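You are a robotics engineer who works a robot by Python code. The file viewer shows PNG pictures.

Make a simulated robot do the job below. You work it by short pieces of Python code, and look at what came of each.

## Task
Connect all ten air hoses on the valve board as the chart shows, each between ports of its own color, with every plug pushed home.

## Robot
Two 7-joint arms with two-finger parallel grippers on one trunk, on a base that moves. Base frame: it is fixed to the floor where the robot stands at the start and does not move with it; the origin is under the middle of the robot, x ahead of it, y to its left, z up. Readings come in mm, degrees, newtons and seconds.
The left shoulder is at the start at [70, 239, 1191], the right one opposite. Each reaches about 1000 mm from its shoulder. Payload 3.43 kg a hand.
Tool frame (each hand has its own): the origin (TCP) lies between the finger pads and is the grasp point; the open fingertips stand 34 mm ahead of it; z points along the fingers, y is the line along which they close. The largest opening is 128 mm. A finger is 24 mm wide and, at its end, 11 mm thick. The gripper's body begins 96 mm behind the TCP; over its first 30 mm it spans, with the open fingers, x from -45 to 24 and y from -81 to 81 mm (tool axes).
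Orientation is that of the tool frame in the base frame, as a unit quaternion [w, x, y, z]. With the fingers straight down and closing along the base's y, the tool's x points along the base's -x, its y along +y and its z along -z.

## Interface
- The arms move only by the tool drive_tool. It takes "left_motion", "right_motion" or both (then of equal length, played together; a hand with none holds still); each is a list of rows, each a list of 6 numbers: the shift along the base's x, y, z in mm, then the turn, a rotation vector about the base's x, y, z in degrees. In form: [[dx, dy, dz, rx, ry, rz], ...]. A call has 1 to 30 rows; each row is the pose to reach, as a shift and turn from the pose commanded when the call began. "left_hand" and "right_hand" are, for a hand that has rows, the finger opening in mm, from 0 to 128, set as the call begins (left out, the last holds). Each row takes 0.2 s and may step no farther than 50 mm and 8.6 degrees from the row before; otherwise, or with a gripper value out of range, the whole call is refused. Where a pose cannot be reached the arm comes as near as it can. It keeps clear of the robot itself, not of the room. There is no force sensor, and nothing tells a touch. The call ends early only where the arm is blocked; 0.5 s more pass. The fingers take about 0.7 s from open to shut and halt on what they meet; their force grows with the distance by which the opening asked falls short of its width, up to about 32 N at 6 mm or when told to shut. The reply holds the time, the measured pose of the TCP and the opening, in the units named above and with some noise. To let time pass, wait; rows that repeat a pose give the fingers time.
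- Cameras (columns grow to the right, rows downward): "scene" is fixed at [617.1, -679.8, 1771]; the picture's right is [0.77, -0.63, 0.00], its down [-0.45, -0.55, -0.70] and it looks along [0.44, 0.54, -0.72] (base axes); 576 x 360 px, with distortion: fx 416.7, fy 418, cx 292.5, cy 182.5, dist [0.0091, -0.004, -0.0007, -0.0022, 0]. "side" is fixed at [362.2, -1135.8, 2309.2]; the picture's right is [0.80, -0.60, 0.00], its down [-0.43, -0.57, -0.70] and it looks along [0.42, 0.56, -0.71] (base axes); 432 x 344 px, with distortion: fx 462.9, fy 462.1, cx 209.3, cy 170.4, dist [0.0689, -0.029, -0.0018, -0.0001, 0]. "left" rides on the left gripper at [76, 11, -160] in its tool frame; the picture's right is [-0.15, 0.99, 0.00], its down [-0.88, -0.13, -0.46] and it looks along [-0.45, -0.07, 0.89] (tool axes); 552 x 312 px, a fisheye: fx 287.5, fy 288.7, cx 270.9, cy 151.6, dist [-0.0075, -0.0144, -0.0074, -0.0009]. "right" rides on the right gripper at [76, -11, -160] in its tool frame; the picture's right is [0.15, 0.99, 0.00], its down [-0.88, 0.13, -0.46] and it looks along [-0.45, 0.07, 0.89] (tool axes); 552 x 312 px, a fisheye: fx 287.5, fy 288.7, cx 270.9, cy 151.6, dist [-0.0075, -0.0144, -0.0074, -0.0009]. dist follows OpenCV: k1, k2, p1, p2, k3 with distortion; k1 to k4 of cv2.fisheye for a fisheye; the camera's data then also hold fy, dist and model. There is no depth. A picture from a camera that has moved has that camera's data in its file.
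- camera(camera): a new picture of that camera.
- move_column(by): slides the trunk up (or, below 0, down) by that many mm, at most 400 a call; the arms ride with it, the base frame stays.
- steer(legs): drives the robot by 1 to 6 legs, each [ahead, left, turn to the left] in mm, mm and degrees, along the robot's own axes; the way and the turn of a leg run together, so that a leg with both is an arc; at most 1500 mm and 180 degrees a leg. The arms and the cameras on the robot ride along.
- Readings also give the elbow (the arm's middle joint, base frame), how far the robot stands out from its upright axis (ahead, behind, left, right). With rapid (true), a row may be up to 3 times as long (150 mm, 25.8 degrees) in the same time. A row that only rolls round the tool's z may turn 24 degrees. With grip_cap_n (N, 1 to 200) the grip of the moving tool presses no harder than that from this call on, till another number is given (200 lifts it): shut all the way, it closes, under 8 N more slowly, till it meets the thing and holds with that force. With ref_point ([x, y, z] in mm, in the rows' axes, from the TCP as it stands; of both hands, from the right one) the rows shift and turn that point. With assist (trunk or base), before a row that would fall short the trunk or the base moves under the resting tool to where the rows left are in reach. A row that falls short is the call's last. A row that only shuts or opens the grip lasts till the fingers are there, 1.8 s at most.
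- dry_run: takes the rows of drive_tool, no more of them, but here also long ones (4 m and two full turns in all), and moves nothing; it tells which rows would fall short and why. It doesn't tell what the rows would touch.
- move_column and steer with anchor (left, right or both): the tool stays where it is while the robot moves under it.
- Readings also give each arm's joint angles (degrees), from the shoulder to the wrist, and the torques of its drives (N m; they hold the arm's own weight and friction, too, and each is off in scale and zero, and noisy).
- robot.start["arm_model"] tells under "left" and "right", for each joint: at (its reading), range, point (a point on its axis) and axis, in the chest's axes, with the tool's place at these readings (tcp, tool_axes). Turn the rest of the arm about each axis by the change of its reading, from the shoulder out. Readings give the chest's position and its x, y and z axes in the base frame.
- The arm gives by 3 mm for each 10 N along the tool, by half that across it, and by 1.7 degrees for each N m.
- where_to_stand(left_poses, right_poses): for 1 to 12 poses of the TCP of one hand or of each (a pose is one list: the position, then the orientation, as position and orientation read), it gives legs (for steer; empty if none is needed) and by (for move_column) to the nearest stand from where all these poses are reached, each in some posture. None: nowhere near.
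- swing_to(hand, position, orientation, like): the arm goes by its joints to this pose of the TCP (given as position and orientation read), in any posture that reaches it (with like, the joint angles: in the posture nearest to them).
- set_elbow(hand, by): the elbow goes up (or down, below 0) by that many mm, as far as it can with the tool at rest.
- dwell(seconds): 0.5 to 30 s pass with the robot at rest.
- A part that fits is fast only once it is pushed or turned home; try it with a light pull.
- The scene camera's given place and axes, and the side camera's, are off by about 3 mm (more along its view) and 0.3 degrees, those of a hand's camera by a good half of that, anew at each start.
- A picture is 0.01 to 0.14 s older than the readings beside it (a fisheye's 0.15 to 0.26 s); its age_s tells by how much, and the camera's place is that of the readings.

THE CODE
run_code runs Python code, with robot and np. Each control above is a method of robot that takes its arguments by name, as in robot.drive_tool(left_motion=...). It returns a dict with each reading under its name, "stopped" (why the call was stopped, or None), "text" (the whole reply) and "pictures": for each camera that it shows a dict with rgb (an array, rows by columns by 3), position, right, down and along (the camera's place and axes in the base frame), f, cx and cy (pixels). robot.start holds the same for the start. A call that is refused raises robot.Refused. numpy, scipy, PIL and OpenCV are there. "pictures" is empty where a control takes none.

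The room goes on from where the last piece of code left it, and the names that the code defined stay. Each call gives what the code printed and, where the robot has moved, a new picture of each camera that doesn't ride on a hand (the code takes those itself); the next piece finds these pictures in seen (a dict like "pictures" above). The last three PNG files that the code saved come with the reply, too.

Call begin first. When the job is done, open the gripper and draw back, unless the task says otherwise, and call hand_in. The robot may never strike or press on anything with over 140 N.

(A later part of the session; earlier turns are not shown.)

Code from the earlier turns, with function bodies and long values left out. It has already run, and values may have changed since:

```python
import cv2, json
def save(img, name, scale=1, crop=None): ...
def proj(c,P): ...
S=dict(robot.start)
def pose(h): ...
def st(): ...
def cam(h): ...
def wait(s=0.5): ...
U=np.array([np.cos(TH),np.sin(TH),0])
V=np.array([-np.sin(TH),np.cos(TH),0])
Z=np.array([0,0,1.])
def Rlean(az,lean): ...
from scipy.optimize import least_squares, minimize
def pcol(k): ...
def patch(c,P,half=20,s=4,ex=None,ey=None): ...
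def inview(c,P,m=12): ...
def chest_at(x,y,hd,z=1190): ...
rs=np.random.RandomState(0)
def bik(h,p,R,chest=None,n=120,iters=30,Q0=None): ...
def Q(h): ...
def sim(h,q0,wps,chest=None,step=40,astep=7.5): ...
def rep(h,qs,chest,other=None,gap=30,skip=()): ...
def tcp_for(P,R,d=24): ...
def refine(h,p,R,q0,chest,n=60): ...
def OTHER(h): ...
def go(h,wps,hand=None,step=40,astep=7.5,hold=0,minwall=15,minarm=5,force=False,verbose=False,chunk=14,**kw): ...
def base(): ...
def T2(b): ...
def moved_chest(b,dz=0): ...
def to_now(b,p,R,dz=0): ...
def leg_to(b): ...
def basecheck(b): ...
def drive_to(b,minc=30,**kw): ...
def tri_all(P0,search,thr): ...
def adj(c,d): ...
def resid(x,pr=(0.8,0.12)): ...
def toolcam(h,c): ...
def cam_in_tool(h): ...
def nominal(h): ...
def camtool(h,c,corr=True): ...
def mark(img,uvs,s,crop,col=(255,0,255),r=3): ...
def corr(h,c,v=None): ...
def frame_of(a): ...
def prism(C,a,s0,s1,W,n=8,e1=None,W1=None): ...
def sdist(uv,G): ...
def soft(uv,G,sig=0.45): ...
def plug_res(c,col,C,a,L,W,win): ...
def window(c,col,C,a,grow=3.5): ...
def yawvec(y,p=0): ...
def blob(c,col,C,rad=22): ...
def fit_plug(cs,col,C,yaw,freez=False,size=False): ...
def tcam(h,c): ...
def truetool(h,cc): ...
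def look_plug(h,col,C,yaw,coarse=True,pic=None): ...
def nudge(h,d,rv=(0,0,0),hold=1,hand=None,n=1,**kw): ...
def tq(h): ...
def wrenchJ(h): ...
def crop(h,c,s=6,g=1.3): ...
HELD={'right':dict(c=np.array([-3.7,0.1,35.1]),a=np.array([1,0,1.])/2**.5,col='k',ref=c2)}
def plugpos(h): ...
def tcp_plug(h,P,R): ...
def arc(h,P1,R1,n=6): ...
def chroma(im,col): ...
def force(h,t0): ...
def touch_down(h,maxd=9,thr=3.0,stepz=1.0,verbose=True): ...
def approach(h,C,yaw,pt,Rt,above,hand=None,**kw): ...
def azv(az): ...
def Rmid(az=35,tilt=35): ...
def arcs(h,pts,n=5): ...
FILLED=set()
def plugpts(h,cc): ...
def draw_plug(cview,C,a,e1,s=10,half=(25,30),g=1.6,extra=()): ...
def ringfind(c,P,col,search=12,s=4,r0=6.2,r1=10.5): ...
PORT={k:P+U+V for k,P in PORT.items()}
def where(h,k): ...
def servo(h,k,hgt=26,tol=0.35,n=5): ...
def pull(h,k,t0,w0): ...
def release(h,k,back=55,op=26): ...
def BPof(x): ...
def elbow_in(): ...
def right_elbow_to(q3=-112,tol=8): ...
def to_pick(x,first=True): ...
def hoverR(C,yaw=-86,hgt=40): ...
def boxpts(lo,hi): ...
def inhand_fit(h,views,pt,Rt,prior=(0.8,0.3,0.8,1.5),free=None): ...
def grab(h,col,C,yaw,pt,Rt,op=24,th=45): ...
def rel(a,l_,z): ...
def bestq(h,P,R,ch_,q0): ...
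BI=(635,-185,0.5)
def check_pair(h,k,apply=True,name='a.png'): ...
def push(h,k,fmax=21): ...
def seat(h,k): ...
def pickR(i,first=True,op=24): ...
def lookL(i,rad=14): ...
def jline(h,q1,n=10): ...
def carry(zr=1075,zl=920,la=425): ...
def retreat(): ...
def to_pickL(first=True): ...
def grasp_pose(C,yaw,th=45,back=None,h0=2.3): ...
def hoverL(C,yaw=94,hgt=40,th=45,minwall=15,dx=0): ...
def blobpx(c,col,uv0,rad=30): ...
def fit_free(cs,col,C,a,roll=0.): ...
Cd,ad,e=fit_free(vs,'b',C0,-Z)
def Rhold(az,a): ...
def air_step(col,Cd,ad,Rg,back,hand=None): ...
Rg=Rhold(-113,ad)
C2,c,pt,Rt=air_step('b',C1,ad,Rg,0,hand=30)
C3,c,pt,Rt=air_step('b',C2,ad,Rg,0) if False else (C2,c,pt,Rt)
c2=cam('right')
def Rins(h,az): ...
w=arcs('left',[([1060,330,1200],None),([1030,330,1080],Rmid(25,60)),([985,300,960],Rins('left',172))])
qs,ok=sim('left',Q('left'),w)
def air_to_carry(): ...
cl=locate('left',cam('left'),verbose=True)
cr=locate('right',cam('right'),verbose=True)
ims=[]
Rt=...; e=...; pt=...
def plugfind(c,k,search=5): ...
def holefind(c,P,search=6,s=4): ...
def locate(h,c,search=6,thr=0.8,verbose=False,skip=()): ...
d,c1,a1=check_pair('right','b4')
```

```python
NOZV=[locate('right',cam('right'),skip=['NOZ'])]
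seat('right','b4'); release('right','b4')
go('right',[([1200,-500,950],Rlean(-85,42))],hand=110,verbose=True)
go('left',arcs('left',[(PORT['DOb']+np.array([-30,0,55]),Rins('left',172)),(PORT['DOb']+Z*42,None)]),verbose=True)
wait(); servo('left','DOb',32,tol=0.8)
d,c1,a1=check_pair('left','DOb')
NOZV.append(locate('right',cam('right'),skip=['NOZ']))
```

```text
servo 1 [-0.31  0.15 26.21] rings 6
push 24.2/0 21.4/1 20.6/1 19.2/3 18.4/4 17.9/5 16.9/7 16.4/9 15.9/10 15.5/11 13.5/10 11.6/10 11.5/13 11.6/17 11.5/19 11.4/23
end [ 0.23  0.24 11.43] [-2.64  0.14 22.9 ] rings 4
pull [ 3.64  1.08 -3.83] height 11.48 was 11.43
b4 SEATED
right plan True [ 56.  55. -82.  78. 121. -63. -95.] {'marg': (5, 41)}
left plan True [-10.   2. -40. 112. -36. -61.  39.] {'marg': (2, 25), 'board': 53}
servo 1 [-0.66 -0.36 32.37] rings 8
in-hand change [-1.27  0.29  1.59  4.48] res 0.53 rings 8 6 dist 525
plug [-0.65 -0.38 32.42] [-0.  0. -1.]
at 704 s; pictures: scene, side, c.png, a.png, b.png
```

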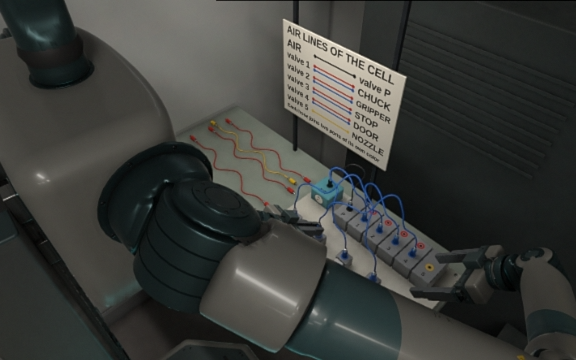

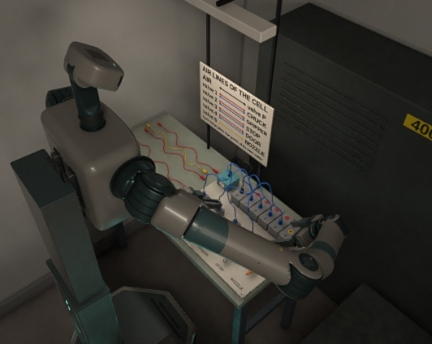

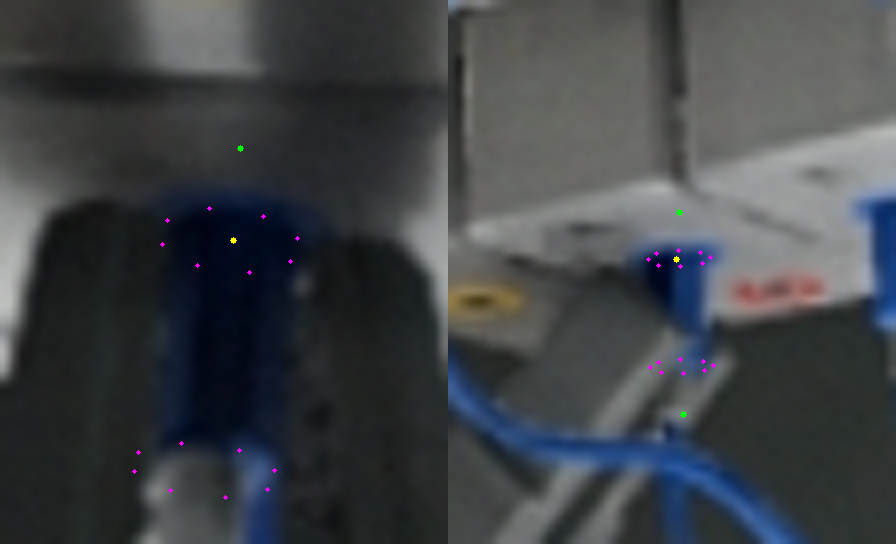

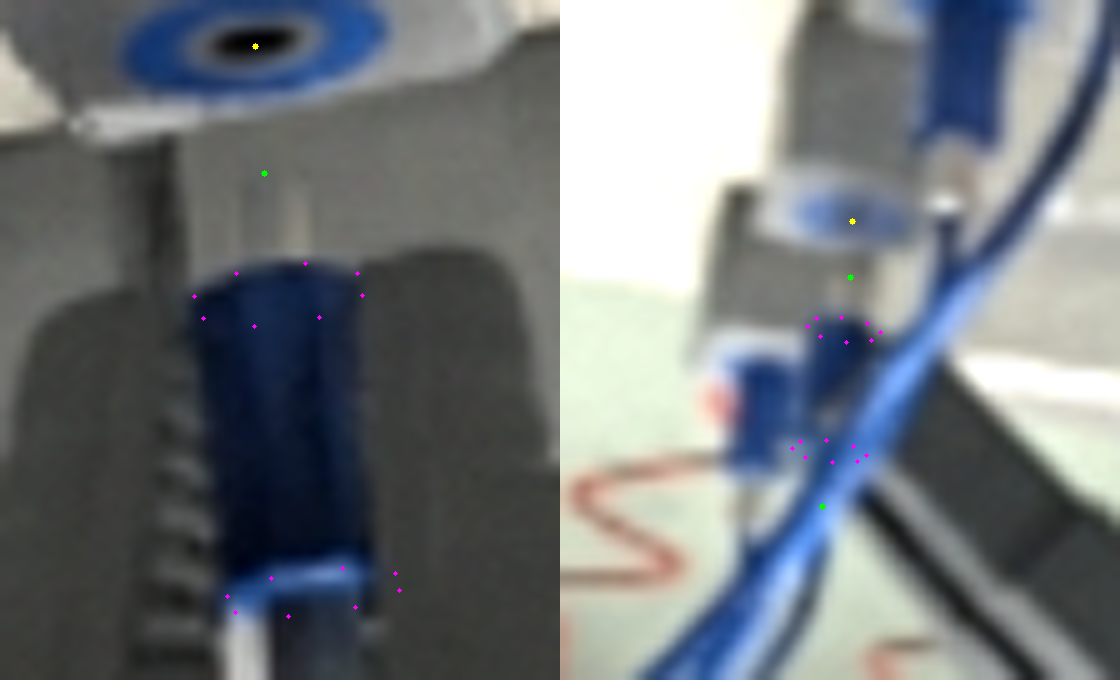

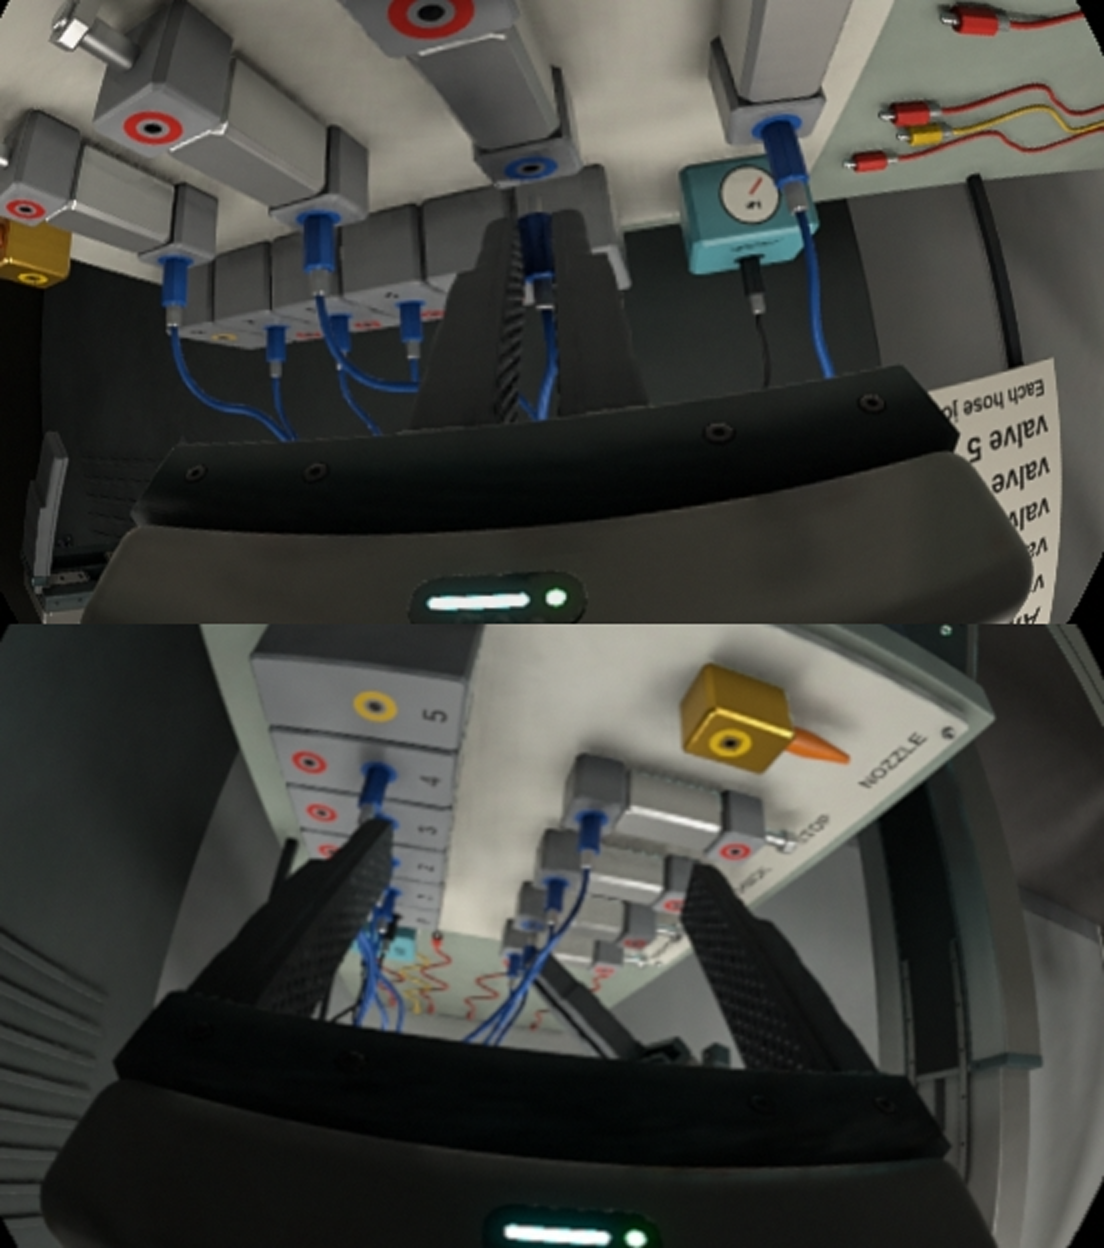

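```python
HELD['left']['c']=HELD['left']['c']+np.array([0,0.4,0])+0.3*HELD['left']['a']
seat('left','DOb'); release('left','DOb')
retreat(); wait()
cl=cam('left');cr=cam('right'); save(np.vstack([cl['rgb'],cr['rgb']]),'b.png',2)
```

```text
servo 1 [ 0.26 -0.07 25.38] rings 9
push 23.9/0 20.8/0 20.1/4 19.0/3 18.1/5 17.2/8 16.7/9 16.1/9 15.5/12 13.3/10 11.9/10 11.2/13 11.2/15 11.2/17 11.2/19 11.1/23
end [ 0.05  0.6  11.11] [-1.43  0.93 23.43] rings 8
pull [ 3.59 -2.06 -4.97] height 11.17 was 11.11
DOb SEATED
left plan True [-21.  24. -31. 137. -21. -63.  37.] {'marg': (4, 7), 'board': 75}
right plan True [ 67.  70. -78. 102. 115. -58. -59.] {'marg': (4, 42)}
at 726 s; pictures: scene, side, c.png, b.png
```

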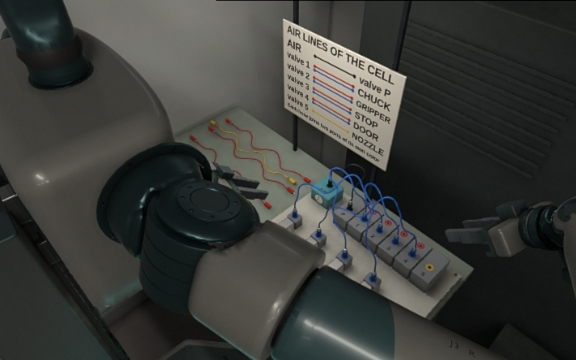

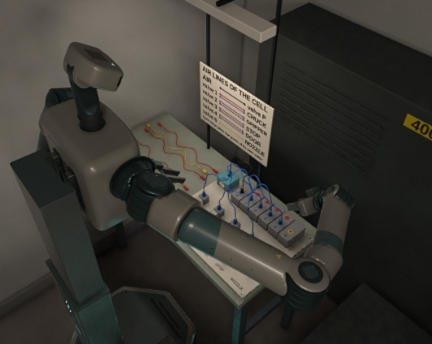

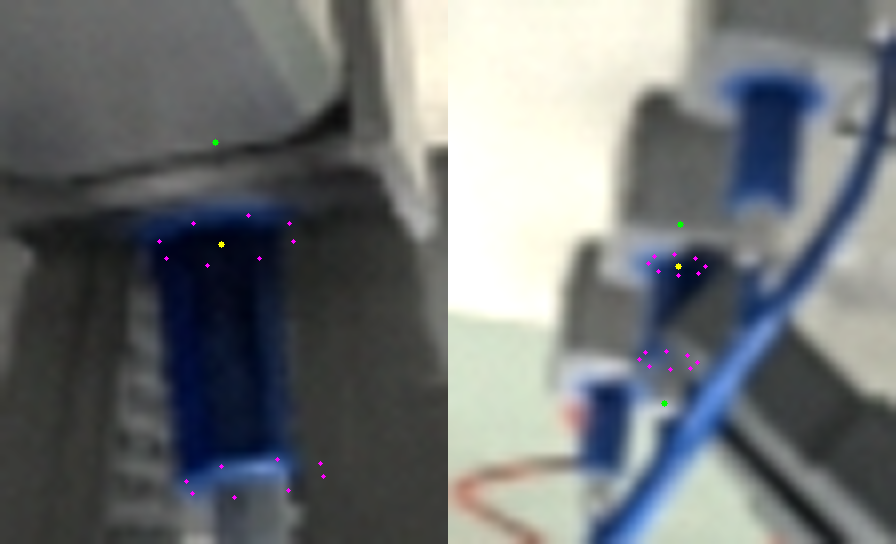

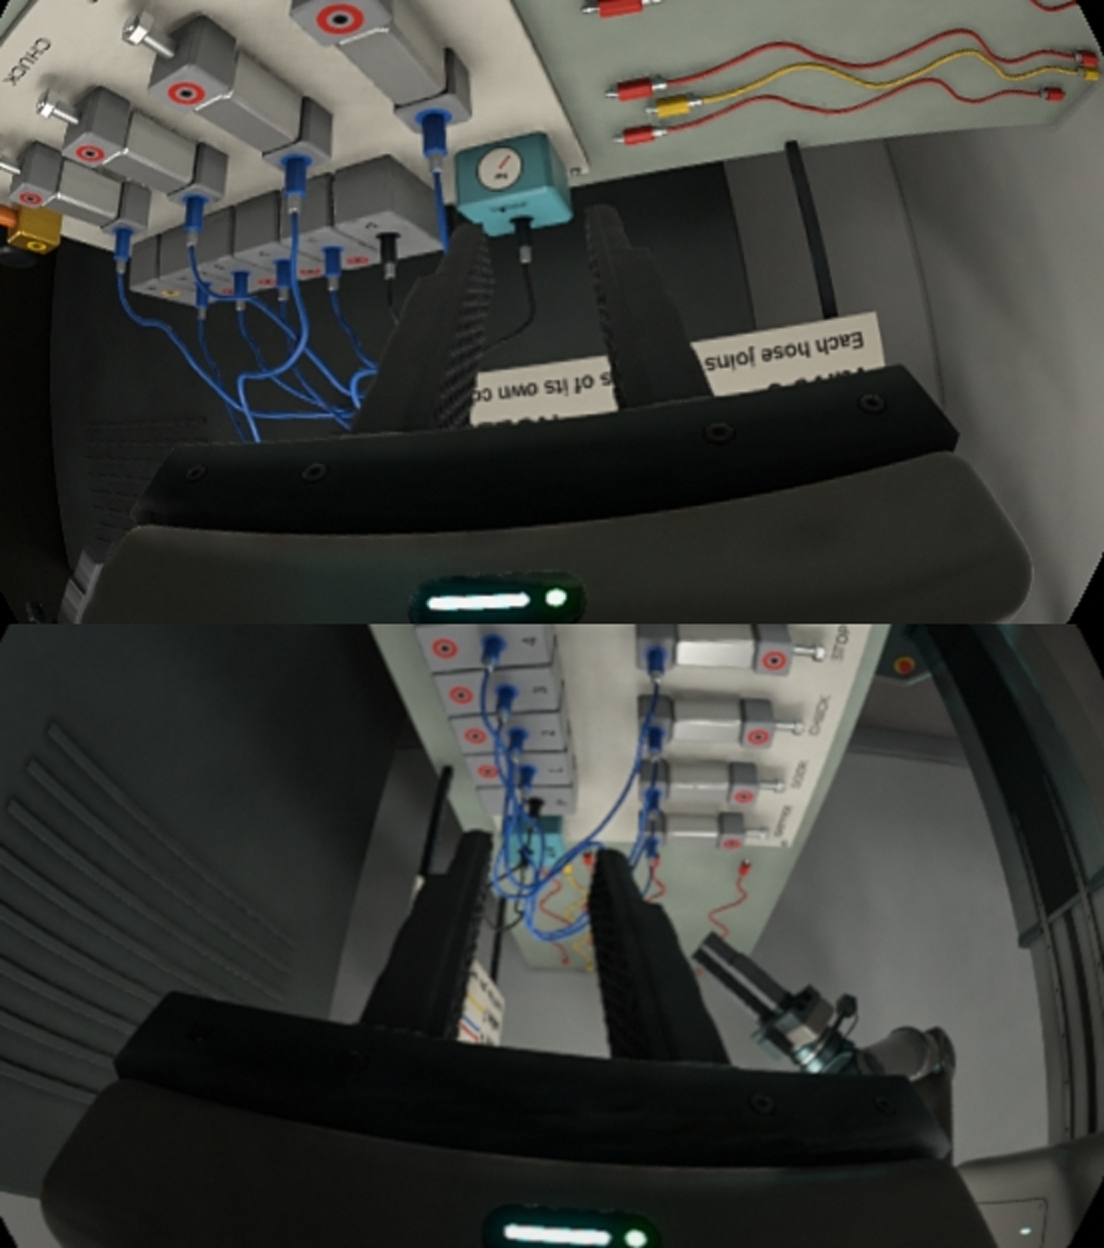

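```python
for b in[(660,-200,12,1420),(660,-200,12,1360),(640,-200,20,1380),(670,-190,5,1360),(620,-230,15,1340)]:
    ch_=chest_at(*b); print(b)
    for az in(160,140): print('  L',az,{k:bestq('left',PORT[k],Rlean(az,45),ch_,[10,0,-60,115,-20,-70,40]) for k in('GRr','DOr','CHr','STr','NOZ')})
    for az in(-70,-58): print('  R',az,{k:bestq('right',PORT[k],Rlean(az,45),ch_,[55,30,-75,50,125,-65,-100]) for k in('r1','r2','r3','r4')})
for az in(-70,-58):
    R=Rlean(az,45); Qs,pts,mg=bik('right',PORT['r1']+Z*12-R@np.array([-4,0,36.6]),R,chest_at(660,-200,12,1360),Q0=np.array([55,30,-75,50,125,-65,-100])+rs.randn(30,7)*15)
    print(az,np.round(Qs[0]),rep('right',Qs[:1],chest_at(660,-200,12,1360),None,12))
```

```text
(660, -200, 12, 1420)
  L 160 {'GRr': 20, 'DOr': 26, 'CHr': 31, 'STr': 18, 'NOZ': 4}
  L 140 {'GRr': 21, 'DOr': 25, 'CHr': 32, 'STr': 25, 'NOZ': 11}
  R -70 {'r1': 48, 'r2': 45, 'r3': 42, 'r4': 38}
  R -58 {'r1': 36, 'r2': 35, 'r3': 31, 'r4': 21}
(660, -200, 12, 1360)
  L 160 {'GRr': 11, 'DOr': 17, 'CHr': 12, 'STr': 17, 'NOZ': 3}
  L 140 {'GRr': 12, 'DOr': 15, 'CHr': 23, 'STr': 24, 'NOZ': 11}
  R -70 {'r1': 48, 'r2': 45, 'r3': 42, 'r4': 39}
  R -58 {'r1': 40, 'r2': 38, 'r3': 35, 'r4': 31}
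(640, -200, 20, 1380)
  L 160 {'GRr': 18, 'DOr': 24, 'CHr': 26, 'STr': 14, 'NOZ': -1}
  L 140 {'GRr': 20, 'DOr': 23, 'CHr': 31, 'STr': 20, 'NOZ': 6}
  R -70 {'r1': 48, 'r2': 45, 'r3': 42, 'r4': 39}
  R -58 {'r1': 40, 'r2': 38, 'r3': 35, 'r4': 31}
(670, -190, 5, 1360)
  L 160 {'GRr': 8, 'DOr': 15, 'CHr': 16, 'STr': 17, 'NOZ': 6}
  L 140 {'GRr': 9, 'DOr': 12, 'CHr': 20, 'STr': 27, 'NOZ': 14}
  R -70 {'r1': 46, 'r2': 44, 'r3': 40, 'r4': 37}
  R -58 {'r1': 37, 'r2': 35, 'r3': 32, 'r4': 28}
(620, -230, 15, 1340)
  L 160 {'GRr': 11, 'DOr': 17, 'CHr': 25, 'STr': 18, 'NOZ': 5}
  L 140 {'GRr': 14, 'DOr': 16, 'CHr': 23, 'STr': 25, 'NOZ': 12}
  R -70 {'r1': 46, 'r2': 43, 'r3': 40, 'r4': 37}
  R -58 {'r1': 37, 'r2': 34, 'r3': 32, 'r4': 28}
-70 [ 54.  37. -75.  65. 115. -67. -92.] {'marg': (6, 48), 'table': 88, 'board': 37, 'chart': 65, 'post2': 72}
-58 [  61.   31.  -85.   53.  123.  -75. -107.] {'marg': (6, 40), 'table': 88, 'board': 37, 'chart': 48, 'post2': 65}
at 726 s; pictures: none, as the robot has not moved
```

```python
BR=(655,-215,12)
pickR(1)
C,yaw,e,pt,Rt=lookL(1); assert e<0.4 and abs(yaw-94)<12
im=grab('left','r',C,yaw,pt,Rt); save(im,'c.png')
```

```text
right plan True [ 77.  49. -90. 128.  74. -73.  13.] {'marg': (4, 16)}
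left plan True [ 50.  18. -52. 114. -12. -95. -33.] {'marg': (4, 6)}
{}
right plan True [ 67.  32. -99. 120.  63. -82.  18.] {'marg': (4, 17)}
right q [  75.2   30.1 -108.9  120.2   64.7  -74.7   21.5] [1071.1, -247.7, 1307.1]
right plan True [  66.    0. -123.   78.   80.  -99.   13.] {'marg': (6, 16), 'table': 68, 'board': 63, 'arm': 52}
R [973.13  37.94 786.5 ] -88.0 0.21
fit [972.76  37.43 786.5 ] -89.0 0.23
to go [-0.1   0.76 -3.92] 0.19
touch [(816.2, 0.3), (815.6, 0.4), (814.4, 0.8), (813.5, 0.9), (812.1, 2.4), (812.0, 2.9)]
in tool [-3.11 -0.19 37.8 ] [ 0.71 -0.02  0.71] force [-0.28 -0.11  3.  ] z 812.0
gap 11.6 held [-3.    0.05 37.52] [0.71 0.   0.71] check [ 0.44  0.27 -0.    0.  ] 0.29
right plan True [  66.   27. -114.  108.   54.  -62.   19.] {'marg': (6, 22), 'table': 58, 'board': 61, 'arm': 81}
tip to wall 41
left plan True [  14.    3.  -26.   87.  -36. -104.  -87.] {'marg': (6, 4), 'table': 70, 'wall': 57}
L [960.51 470.71 786.5 ] 91.9 0.19
fit [960.39 470.58 786.5 ] 91.3 0.23
to go [-0.07 -0.62 -3.48] 0.2
touch [(814.2, -0.4), (813.2, -1.4), (812.6, 1.4), (812.5, 1.4), (812.5, 4.6)]
in tool [-4.02  0.1  37.51] [0.71 0.   0.71] force [1.08 1.31 2.56] z 812.5
gap 11.7 held [-3.89  0.05 37.18] [0.71 0.   0.71] check [ 0.31 -0.24  0.    0.02] 0.25
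at 773 s; pictures: scene, side, a.png, b.png, c.png
```

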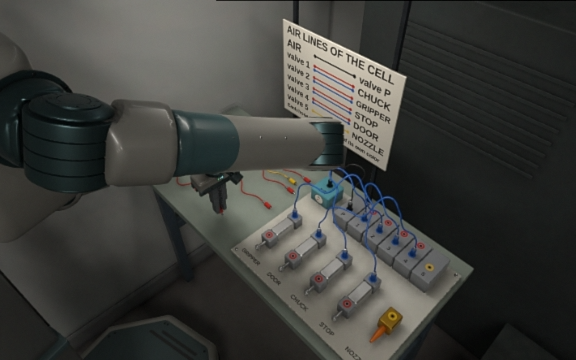

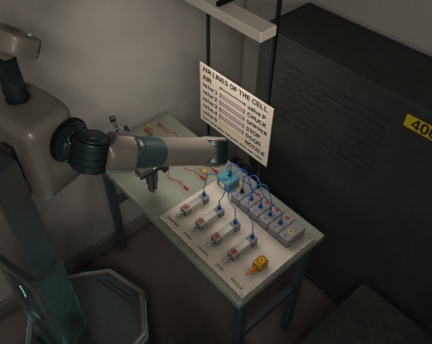

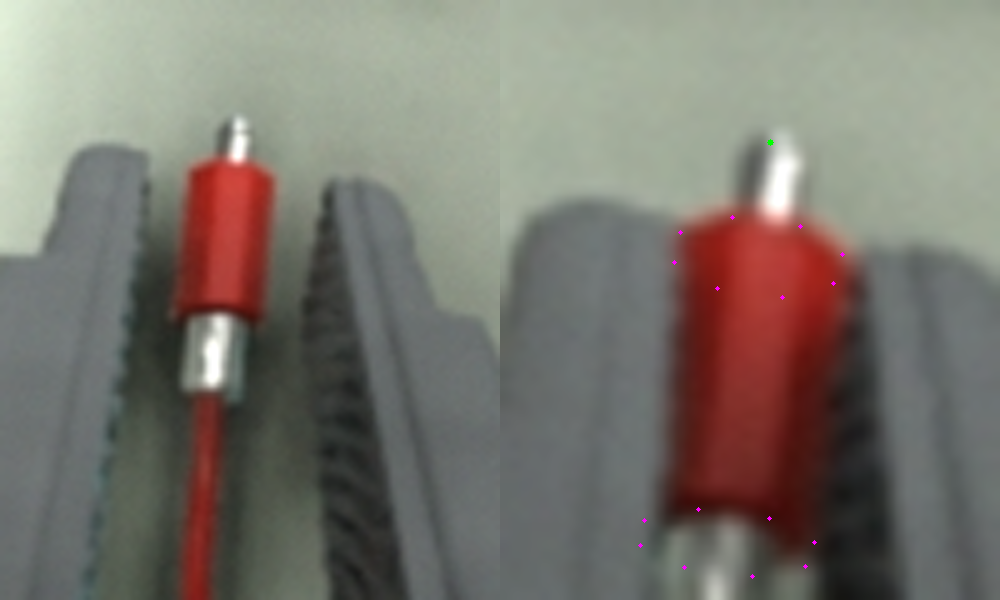

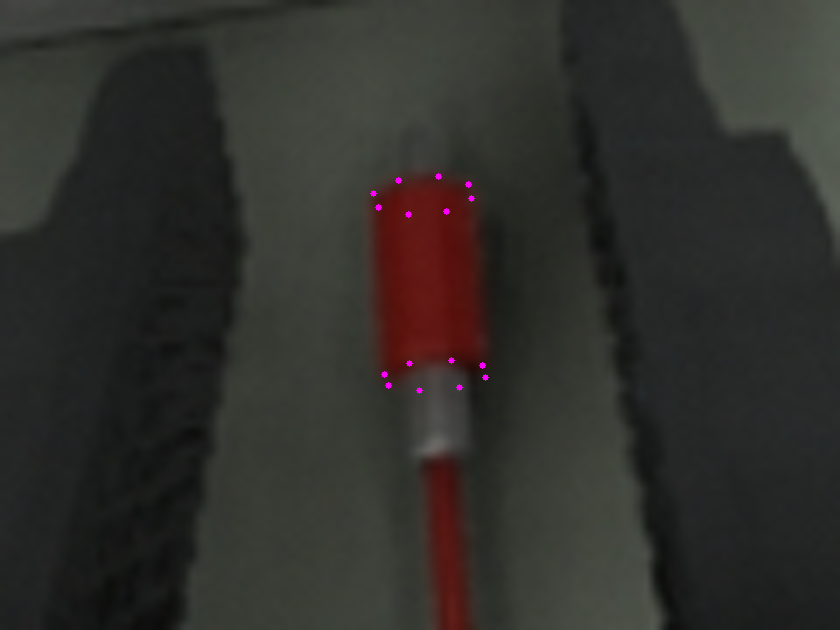

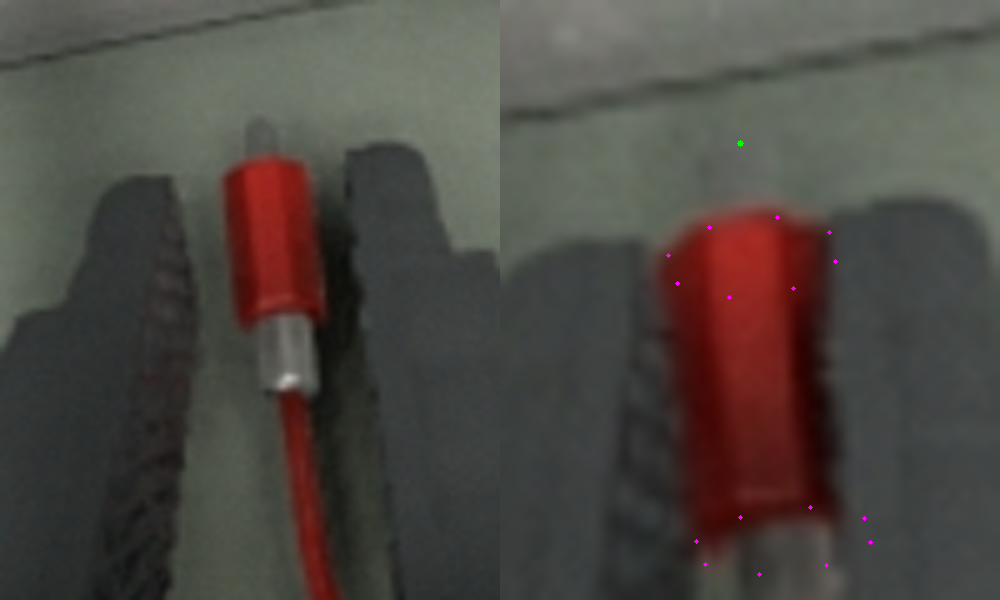

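```python
carry(zr=1105); print(basecheck(BR)); drive_to(BR); print(plugpos('left'),plugpos('right'))
go('right',arcs('right',[([1200,-310,1105],Rlean(-80,45))]),verbose=True)
go('left',arcs('left',[([1040,-140,905],Rlean(165,45)),([1045,-255,905],Rlean(158,45))]),verbose=True)
go('right',arcs('right',[(PORT['r1']+np.array([25,-70,230]),Rlean(-62,45)),(PORT['r1']+np.array([25,-50,110]),None)]),verbose=True,step=25); wait()
cl=cam('left');cr=cam('right'); save(np.vstack([cl['rgb'],cr['rgb']]),'b.png',2); st()
```

```text
left plan True [-24. -22.   9. 137.  15. -75. -44.] {'marg': (2, 1), 'wall': 89, 'arm': 85}
right plan True [ 78.  65. -97. 125.  98. -37. -31.] {'marg': (4, 14), 'lamp': 81}
right q [ 72.6  65.3 -89.7 125.1  96.5 -40.3 -31.1] [966.1, -481.1, 1357.0]
[882.43 279.63 919.09] [1032.57   33.33 1105.7 ] {}
{}
[1042.44    0.22  919.72] [1164.35 -260.05 1106.23]
right plan True [ 73.  65. -87. 111. 118. -54. -63.] {'marg': (4, 26)}
left plan False [-34. -22. -30. 122. -18. -56. -22.] {'marg': (2, 1)}
right plan True [  64.   35.  -84.   54.  124.  -77. -104.] {'marg': (6, 34), 'chart': 81}
left [1017.  -246.5  929. ] z [0.68, -0.22, -0.7] x [-0.67, 0.21, -0.71] gap 11.7 q [-20.3, -4.7, -45.1, 122.3, -23.5, -64.5, 6.6] elb [559.5, -48.6, 1008.9]
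right [1342.1 -301.9  977. ] z [-0.38, 0.6, -0.71] x [0.38, -0.6, -0.71] gap 11.6 q [64.8, 35.3, -84.5, 54.6, 125.1, -76.3, -104.0] elb [1144.0, -584.1, 1264.3]
base [654.8, -218.6, 11.9] chest [657.0, -217.9, 1417.3] out [762.0, 299.0, 303.0, 533.0] t 794.1
at 794 s; pictures: scene, side, b.png
```

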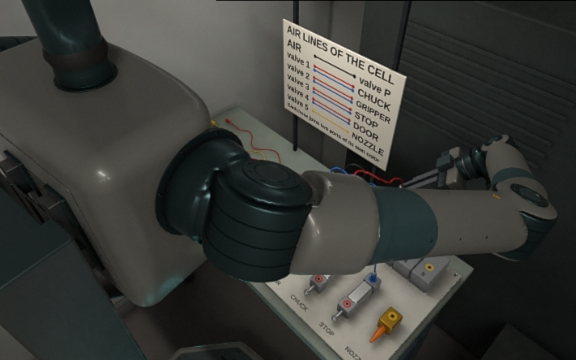

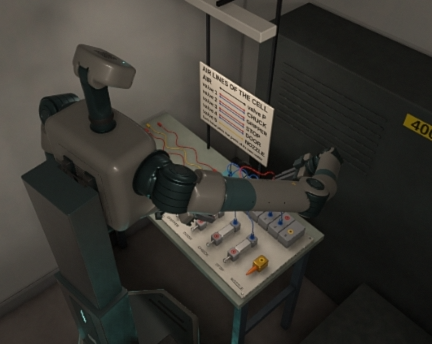

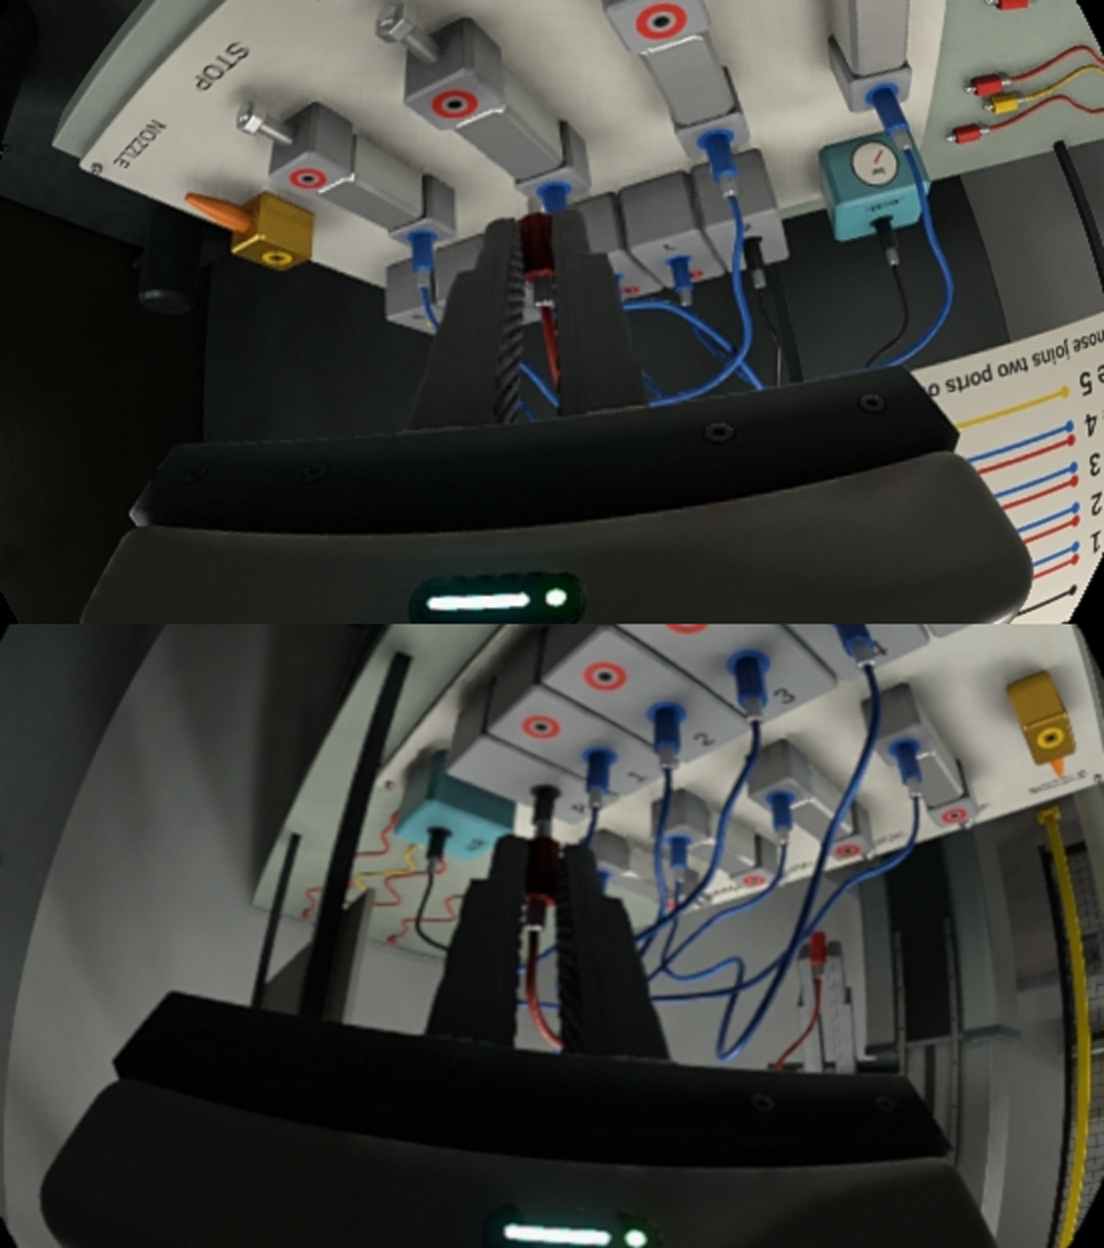

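```python
HELD['right']['c']=HELD['right']['c']+np.array([0.2,-0.15,0.2]); HELD['left']['c']=HELD['left']['c']+np.array([0.2,0.25,0.2])
go('right',arcs('right',[(PORT['r1']+np.array([8,-15,62]),None),(PORT['r1']+Z*42,None)]),verbose=True,step=20)
wait(); _=locate('right',cam('right'),verbose=True); servo('right','r1',32,tol=0.8)
d,c1,a1=check_pair('right','r1')
```

```text
right plan True [  60.   29.  -85.   51.  124.  -71. -105.] {'marg': (5, 39), 'board': 73, 'chart': 39, 'post2': 68}
right pnp [ 0.38  0.01  0.92  0.03 -0.02 -0.09] {'r1': [0.0, 0.0], 'b1*': [-0.2, -0.2], 'r2': [0.0, 0.0], 'b2*': [-0.3, -0.3], 'b3*': [0.2, -0.1], 'STb*': [-0.0, -0.0]}
servo 2 [ 0.48  0.4  31.99] rings 7
in-hand change [ 0.56  0.24 -2.72  7.09] res 0.6 rings 7 7 dist 468
plug [ 0.46  0.36 31.96] [ 0.    0.01 -1.  ]
at 800 s; pictures: scene, side, a.png, b.png
```

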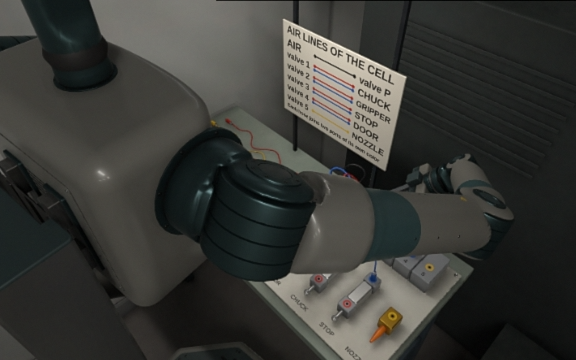

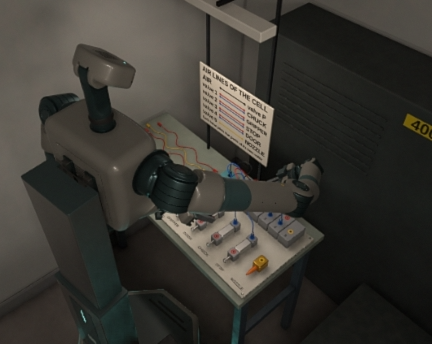

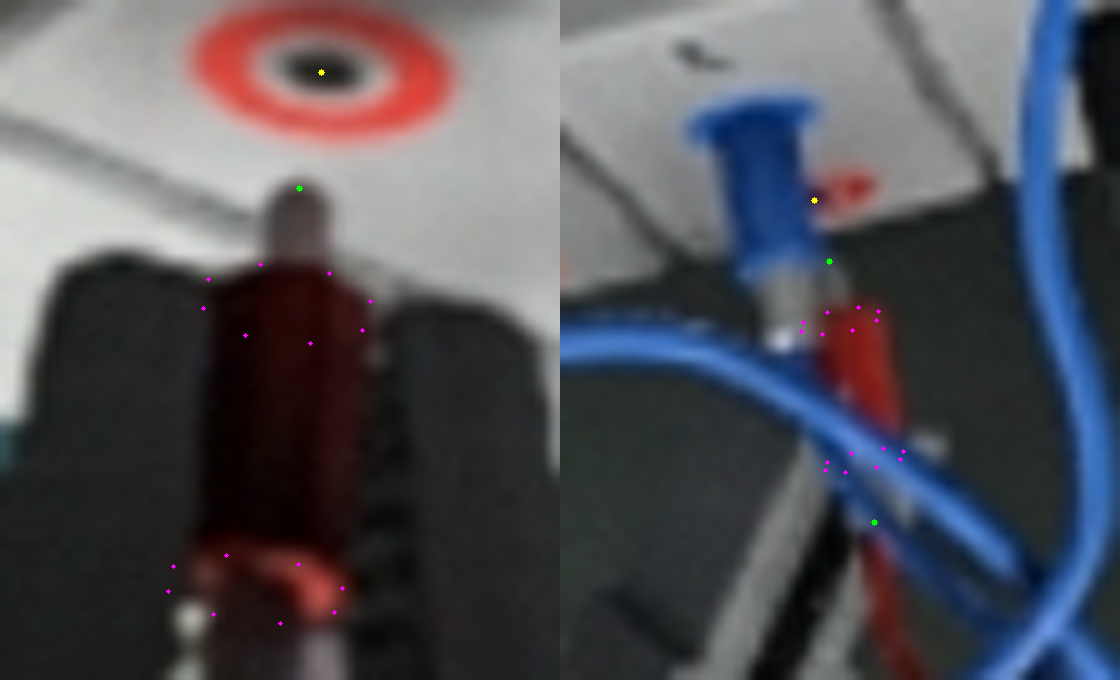

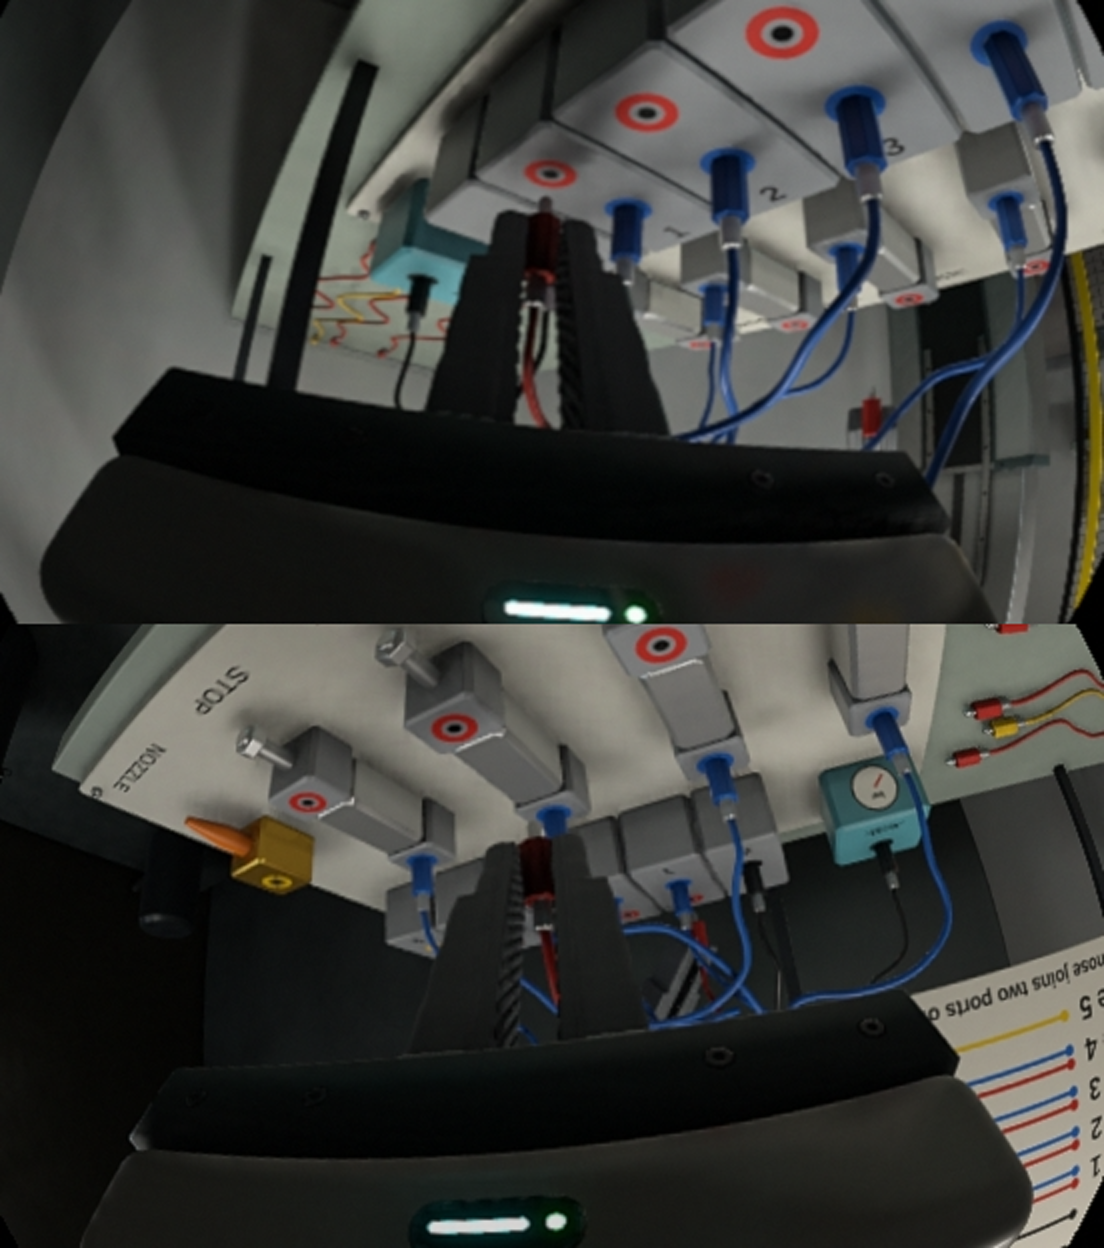

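```python
seat('right','r1'); release('right','r1',back=70,op=22)
def right_out():
    p,R=pose('right')
    go('right',[([p[0]+5,p[1]-40,1010],None),([1300,min(p[1]-60,-440),1110],Rlean(-75,45)),([1190,-520,1110],Rlean(-95,42))],verbose=True,step=30)
right_out()
go('right',[([1110,-500,960],Rlean(-90,42))],hand=110,verbose=True)
go('left',arcs('left',[(PORT['CHr']+Z*42,Rlean(158,45))]),verbose=True)
wait(); _=locate('left',cam('left'),verbose=True); servo('left','CHr',32,tol=0.8)
d,c1,a1=check_pair('left','CHr')
NOZV.append(locate('right',cam('right'),skip=['NOZ']));NOZV.append(locate('left',cam('left'),skip=['NOZ']))
```

```text
servo 2 [ 0.16  0.04 25.75] rings 7
push 23.6/1 21.2/0 20.4/2 19.1/4 18.5/5 17.6/6 16.9/9 16.0/11 15.7/11 12.4/10 11.8/9 11.8/14 11.7/16 11.7/19 11.8/22
end [-0.12  0.3  11.75] [-2.28 -1.43 22.27] rings 6
pull [ 1.42  3.56 -4.61] height 11.74 was 11.75
r1 SEATED
right plan True [ 64.  87. -83. 110. 124. -52. -73.] {'marg': (4, 34), 'chart': 81}
right plan True [ 48.  81. -92. 110. 123. -34. -89.] {'marg': (4, 33)}
left plan True [-22.  -6. -46. 115. -27. -58.  10.] {'marg': (2, 17), 'board': 57}
left pnp [ 1.11 -0.11  0.4   0.05  0.08 -0.18] {'b1*': [0.2, -0.1], 'GRr': [-0.0, 0.0], 'GRb*': [0.2, -0.2], 'DOr': [0.0, -0.0], 'DOb*': [-0.1, -0.1], 'CHr': [0.0, -0.0], 'CHb*': [-0.5, 0.3], 'STr': [0.0, 0.0], 'NOZ': [0.0, -0.1]}
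servo 1 [ 0.35 -0.54 32.52] rings 8
in-hand change [-0.64  0.2   0.45  2.29] res 0.37 rings 8 6 dist 436
plug [ 0.37 -0.54 32.58] [-0. -0. -1.]
at 828 s; pictures: scene, side, c.png, a.png, b.png
```

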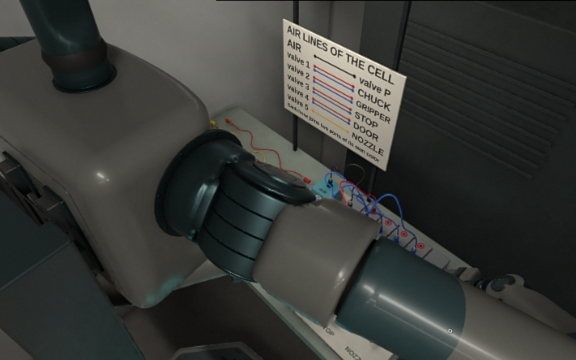

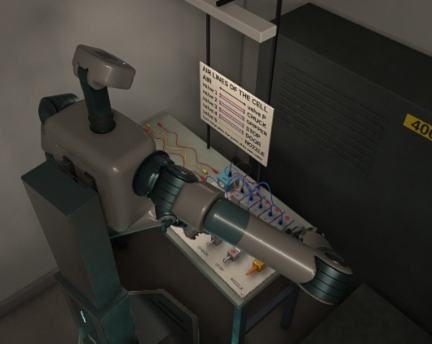

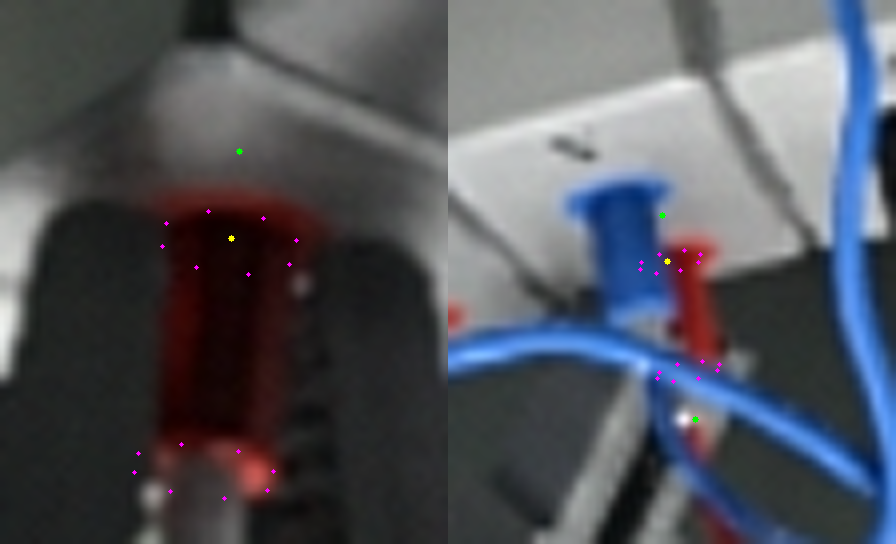

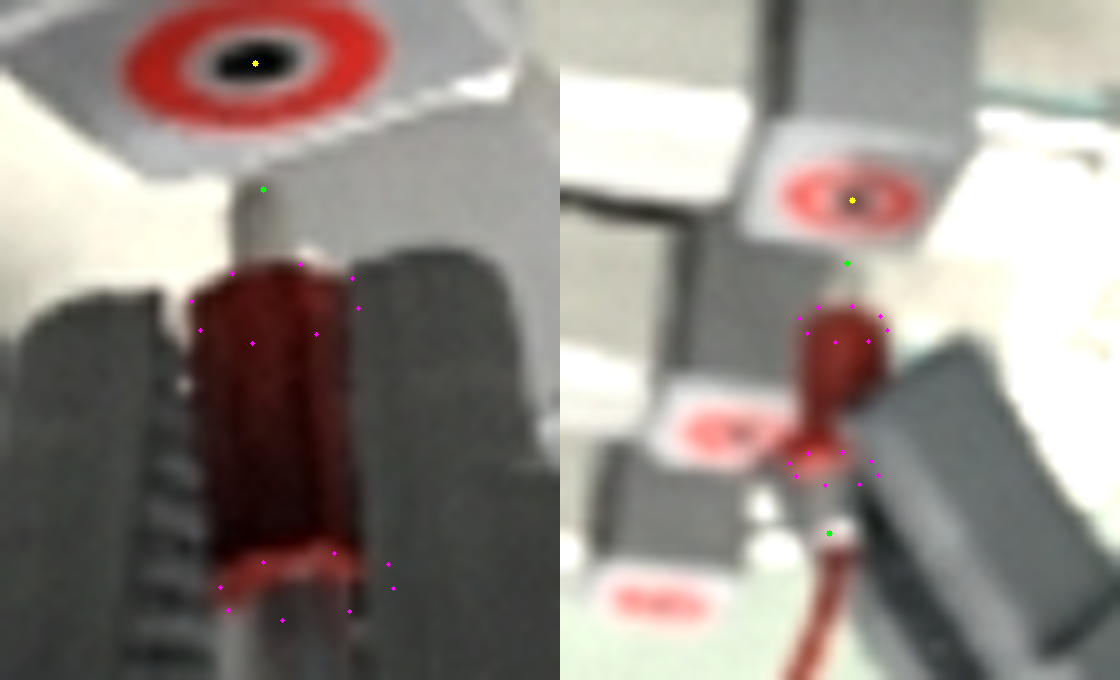

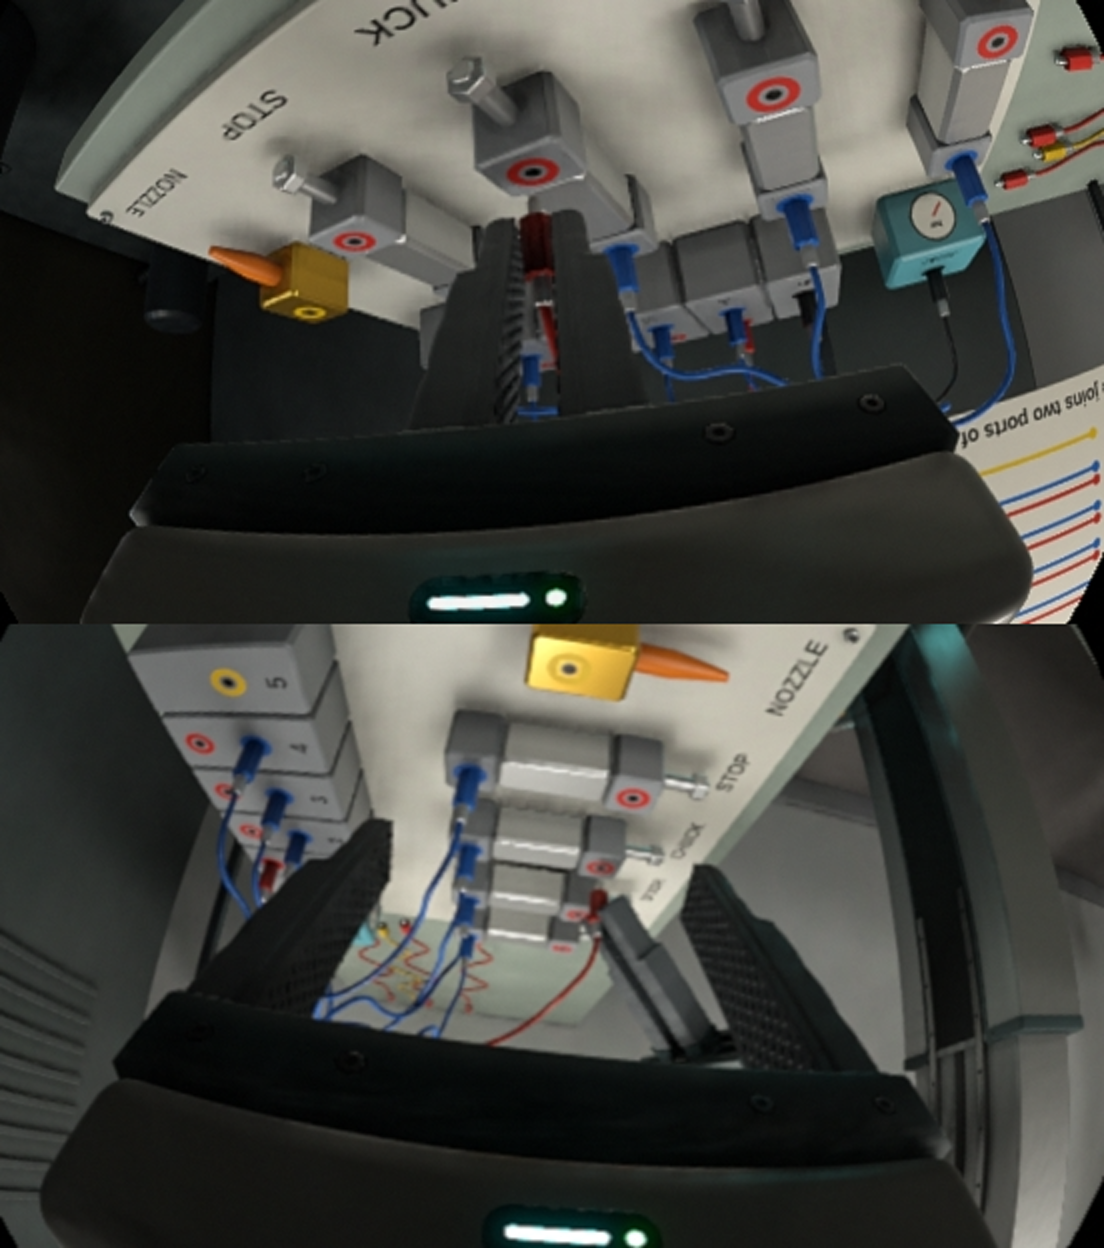

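```python
seat('left','CHr'); release('left','CHr',back=50)
def retreat():
    p,R=pose('right')
    go('right',[([p[0]+20,min(p[1]-10,-490),1040],None),([1190,-500,1140],Rlean(-100,40))],hand=36,verbose=True)
    b=base(); R_,_=T2(b); d=R_@np.array([-110,0,0]); drive_to((b[0]+d[0],b[1]+d[1]+20,b[2]),minc=20)
    go('left',[(rel(430,90,960),Rlean(170,50))],hand=36,verbose=True)
retreat(); wait()
cl=cam('left');cr=cam('right'); save(np.vstack([cl['rgb'],cr['rgb']]),'b.png',2)
```

```text
servo 2 [-0.16  0.19 26.4 ] rings 7
push 23.9/2 22.0/3 20.8/3 20.0/3 18.6/7 18.0/6 17.3/8 16.7/11 16.3/12 14.6/9 12.8/11 11.7/11 11.7/15 11.7/18 11.6/20 11.6/22
end [ 0.32  0.45 11.56] [-2.68  2.21 22.42] rings 5
pull [ 5.78 -2.05 -3.78] height 11.73 was 11.56
CHr SEATED
right plan True [ 66.  87. -80. 116. 116. -51. -58.] {'marg': (4, 28)}
left plan True [-16.  12. -28. 134.  -8. -65.  13.] {'marg': (4, 10)}
at 853 s; pictures: scene, side, c.png, b.png
```

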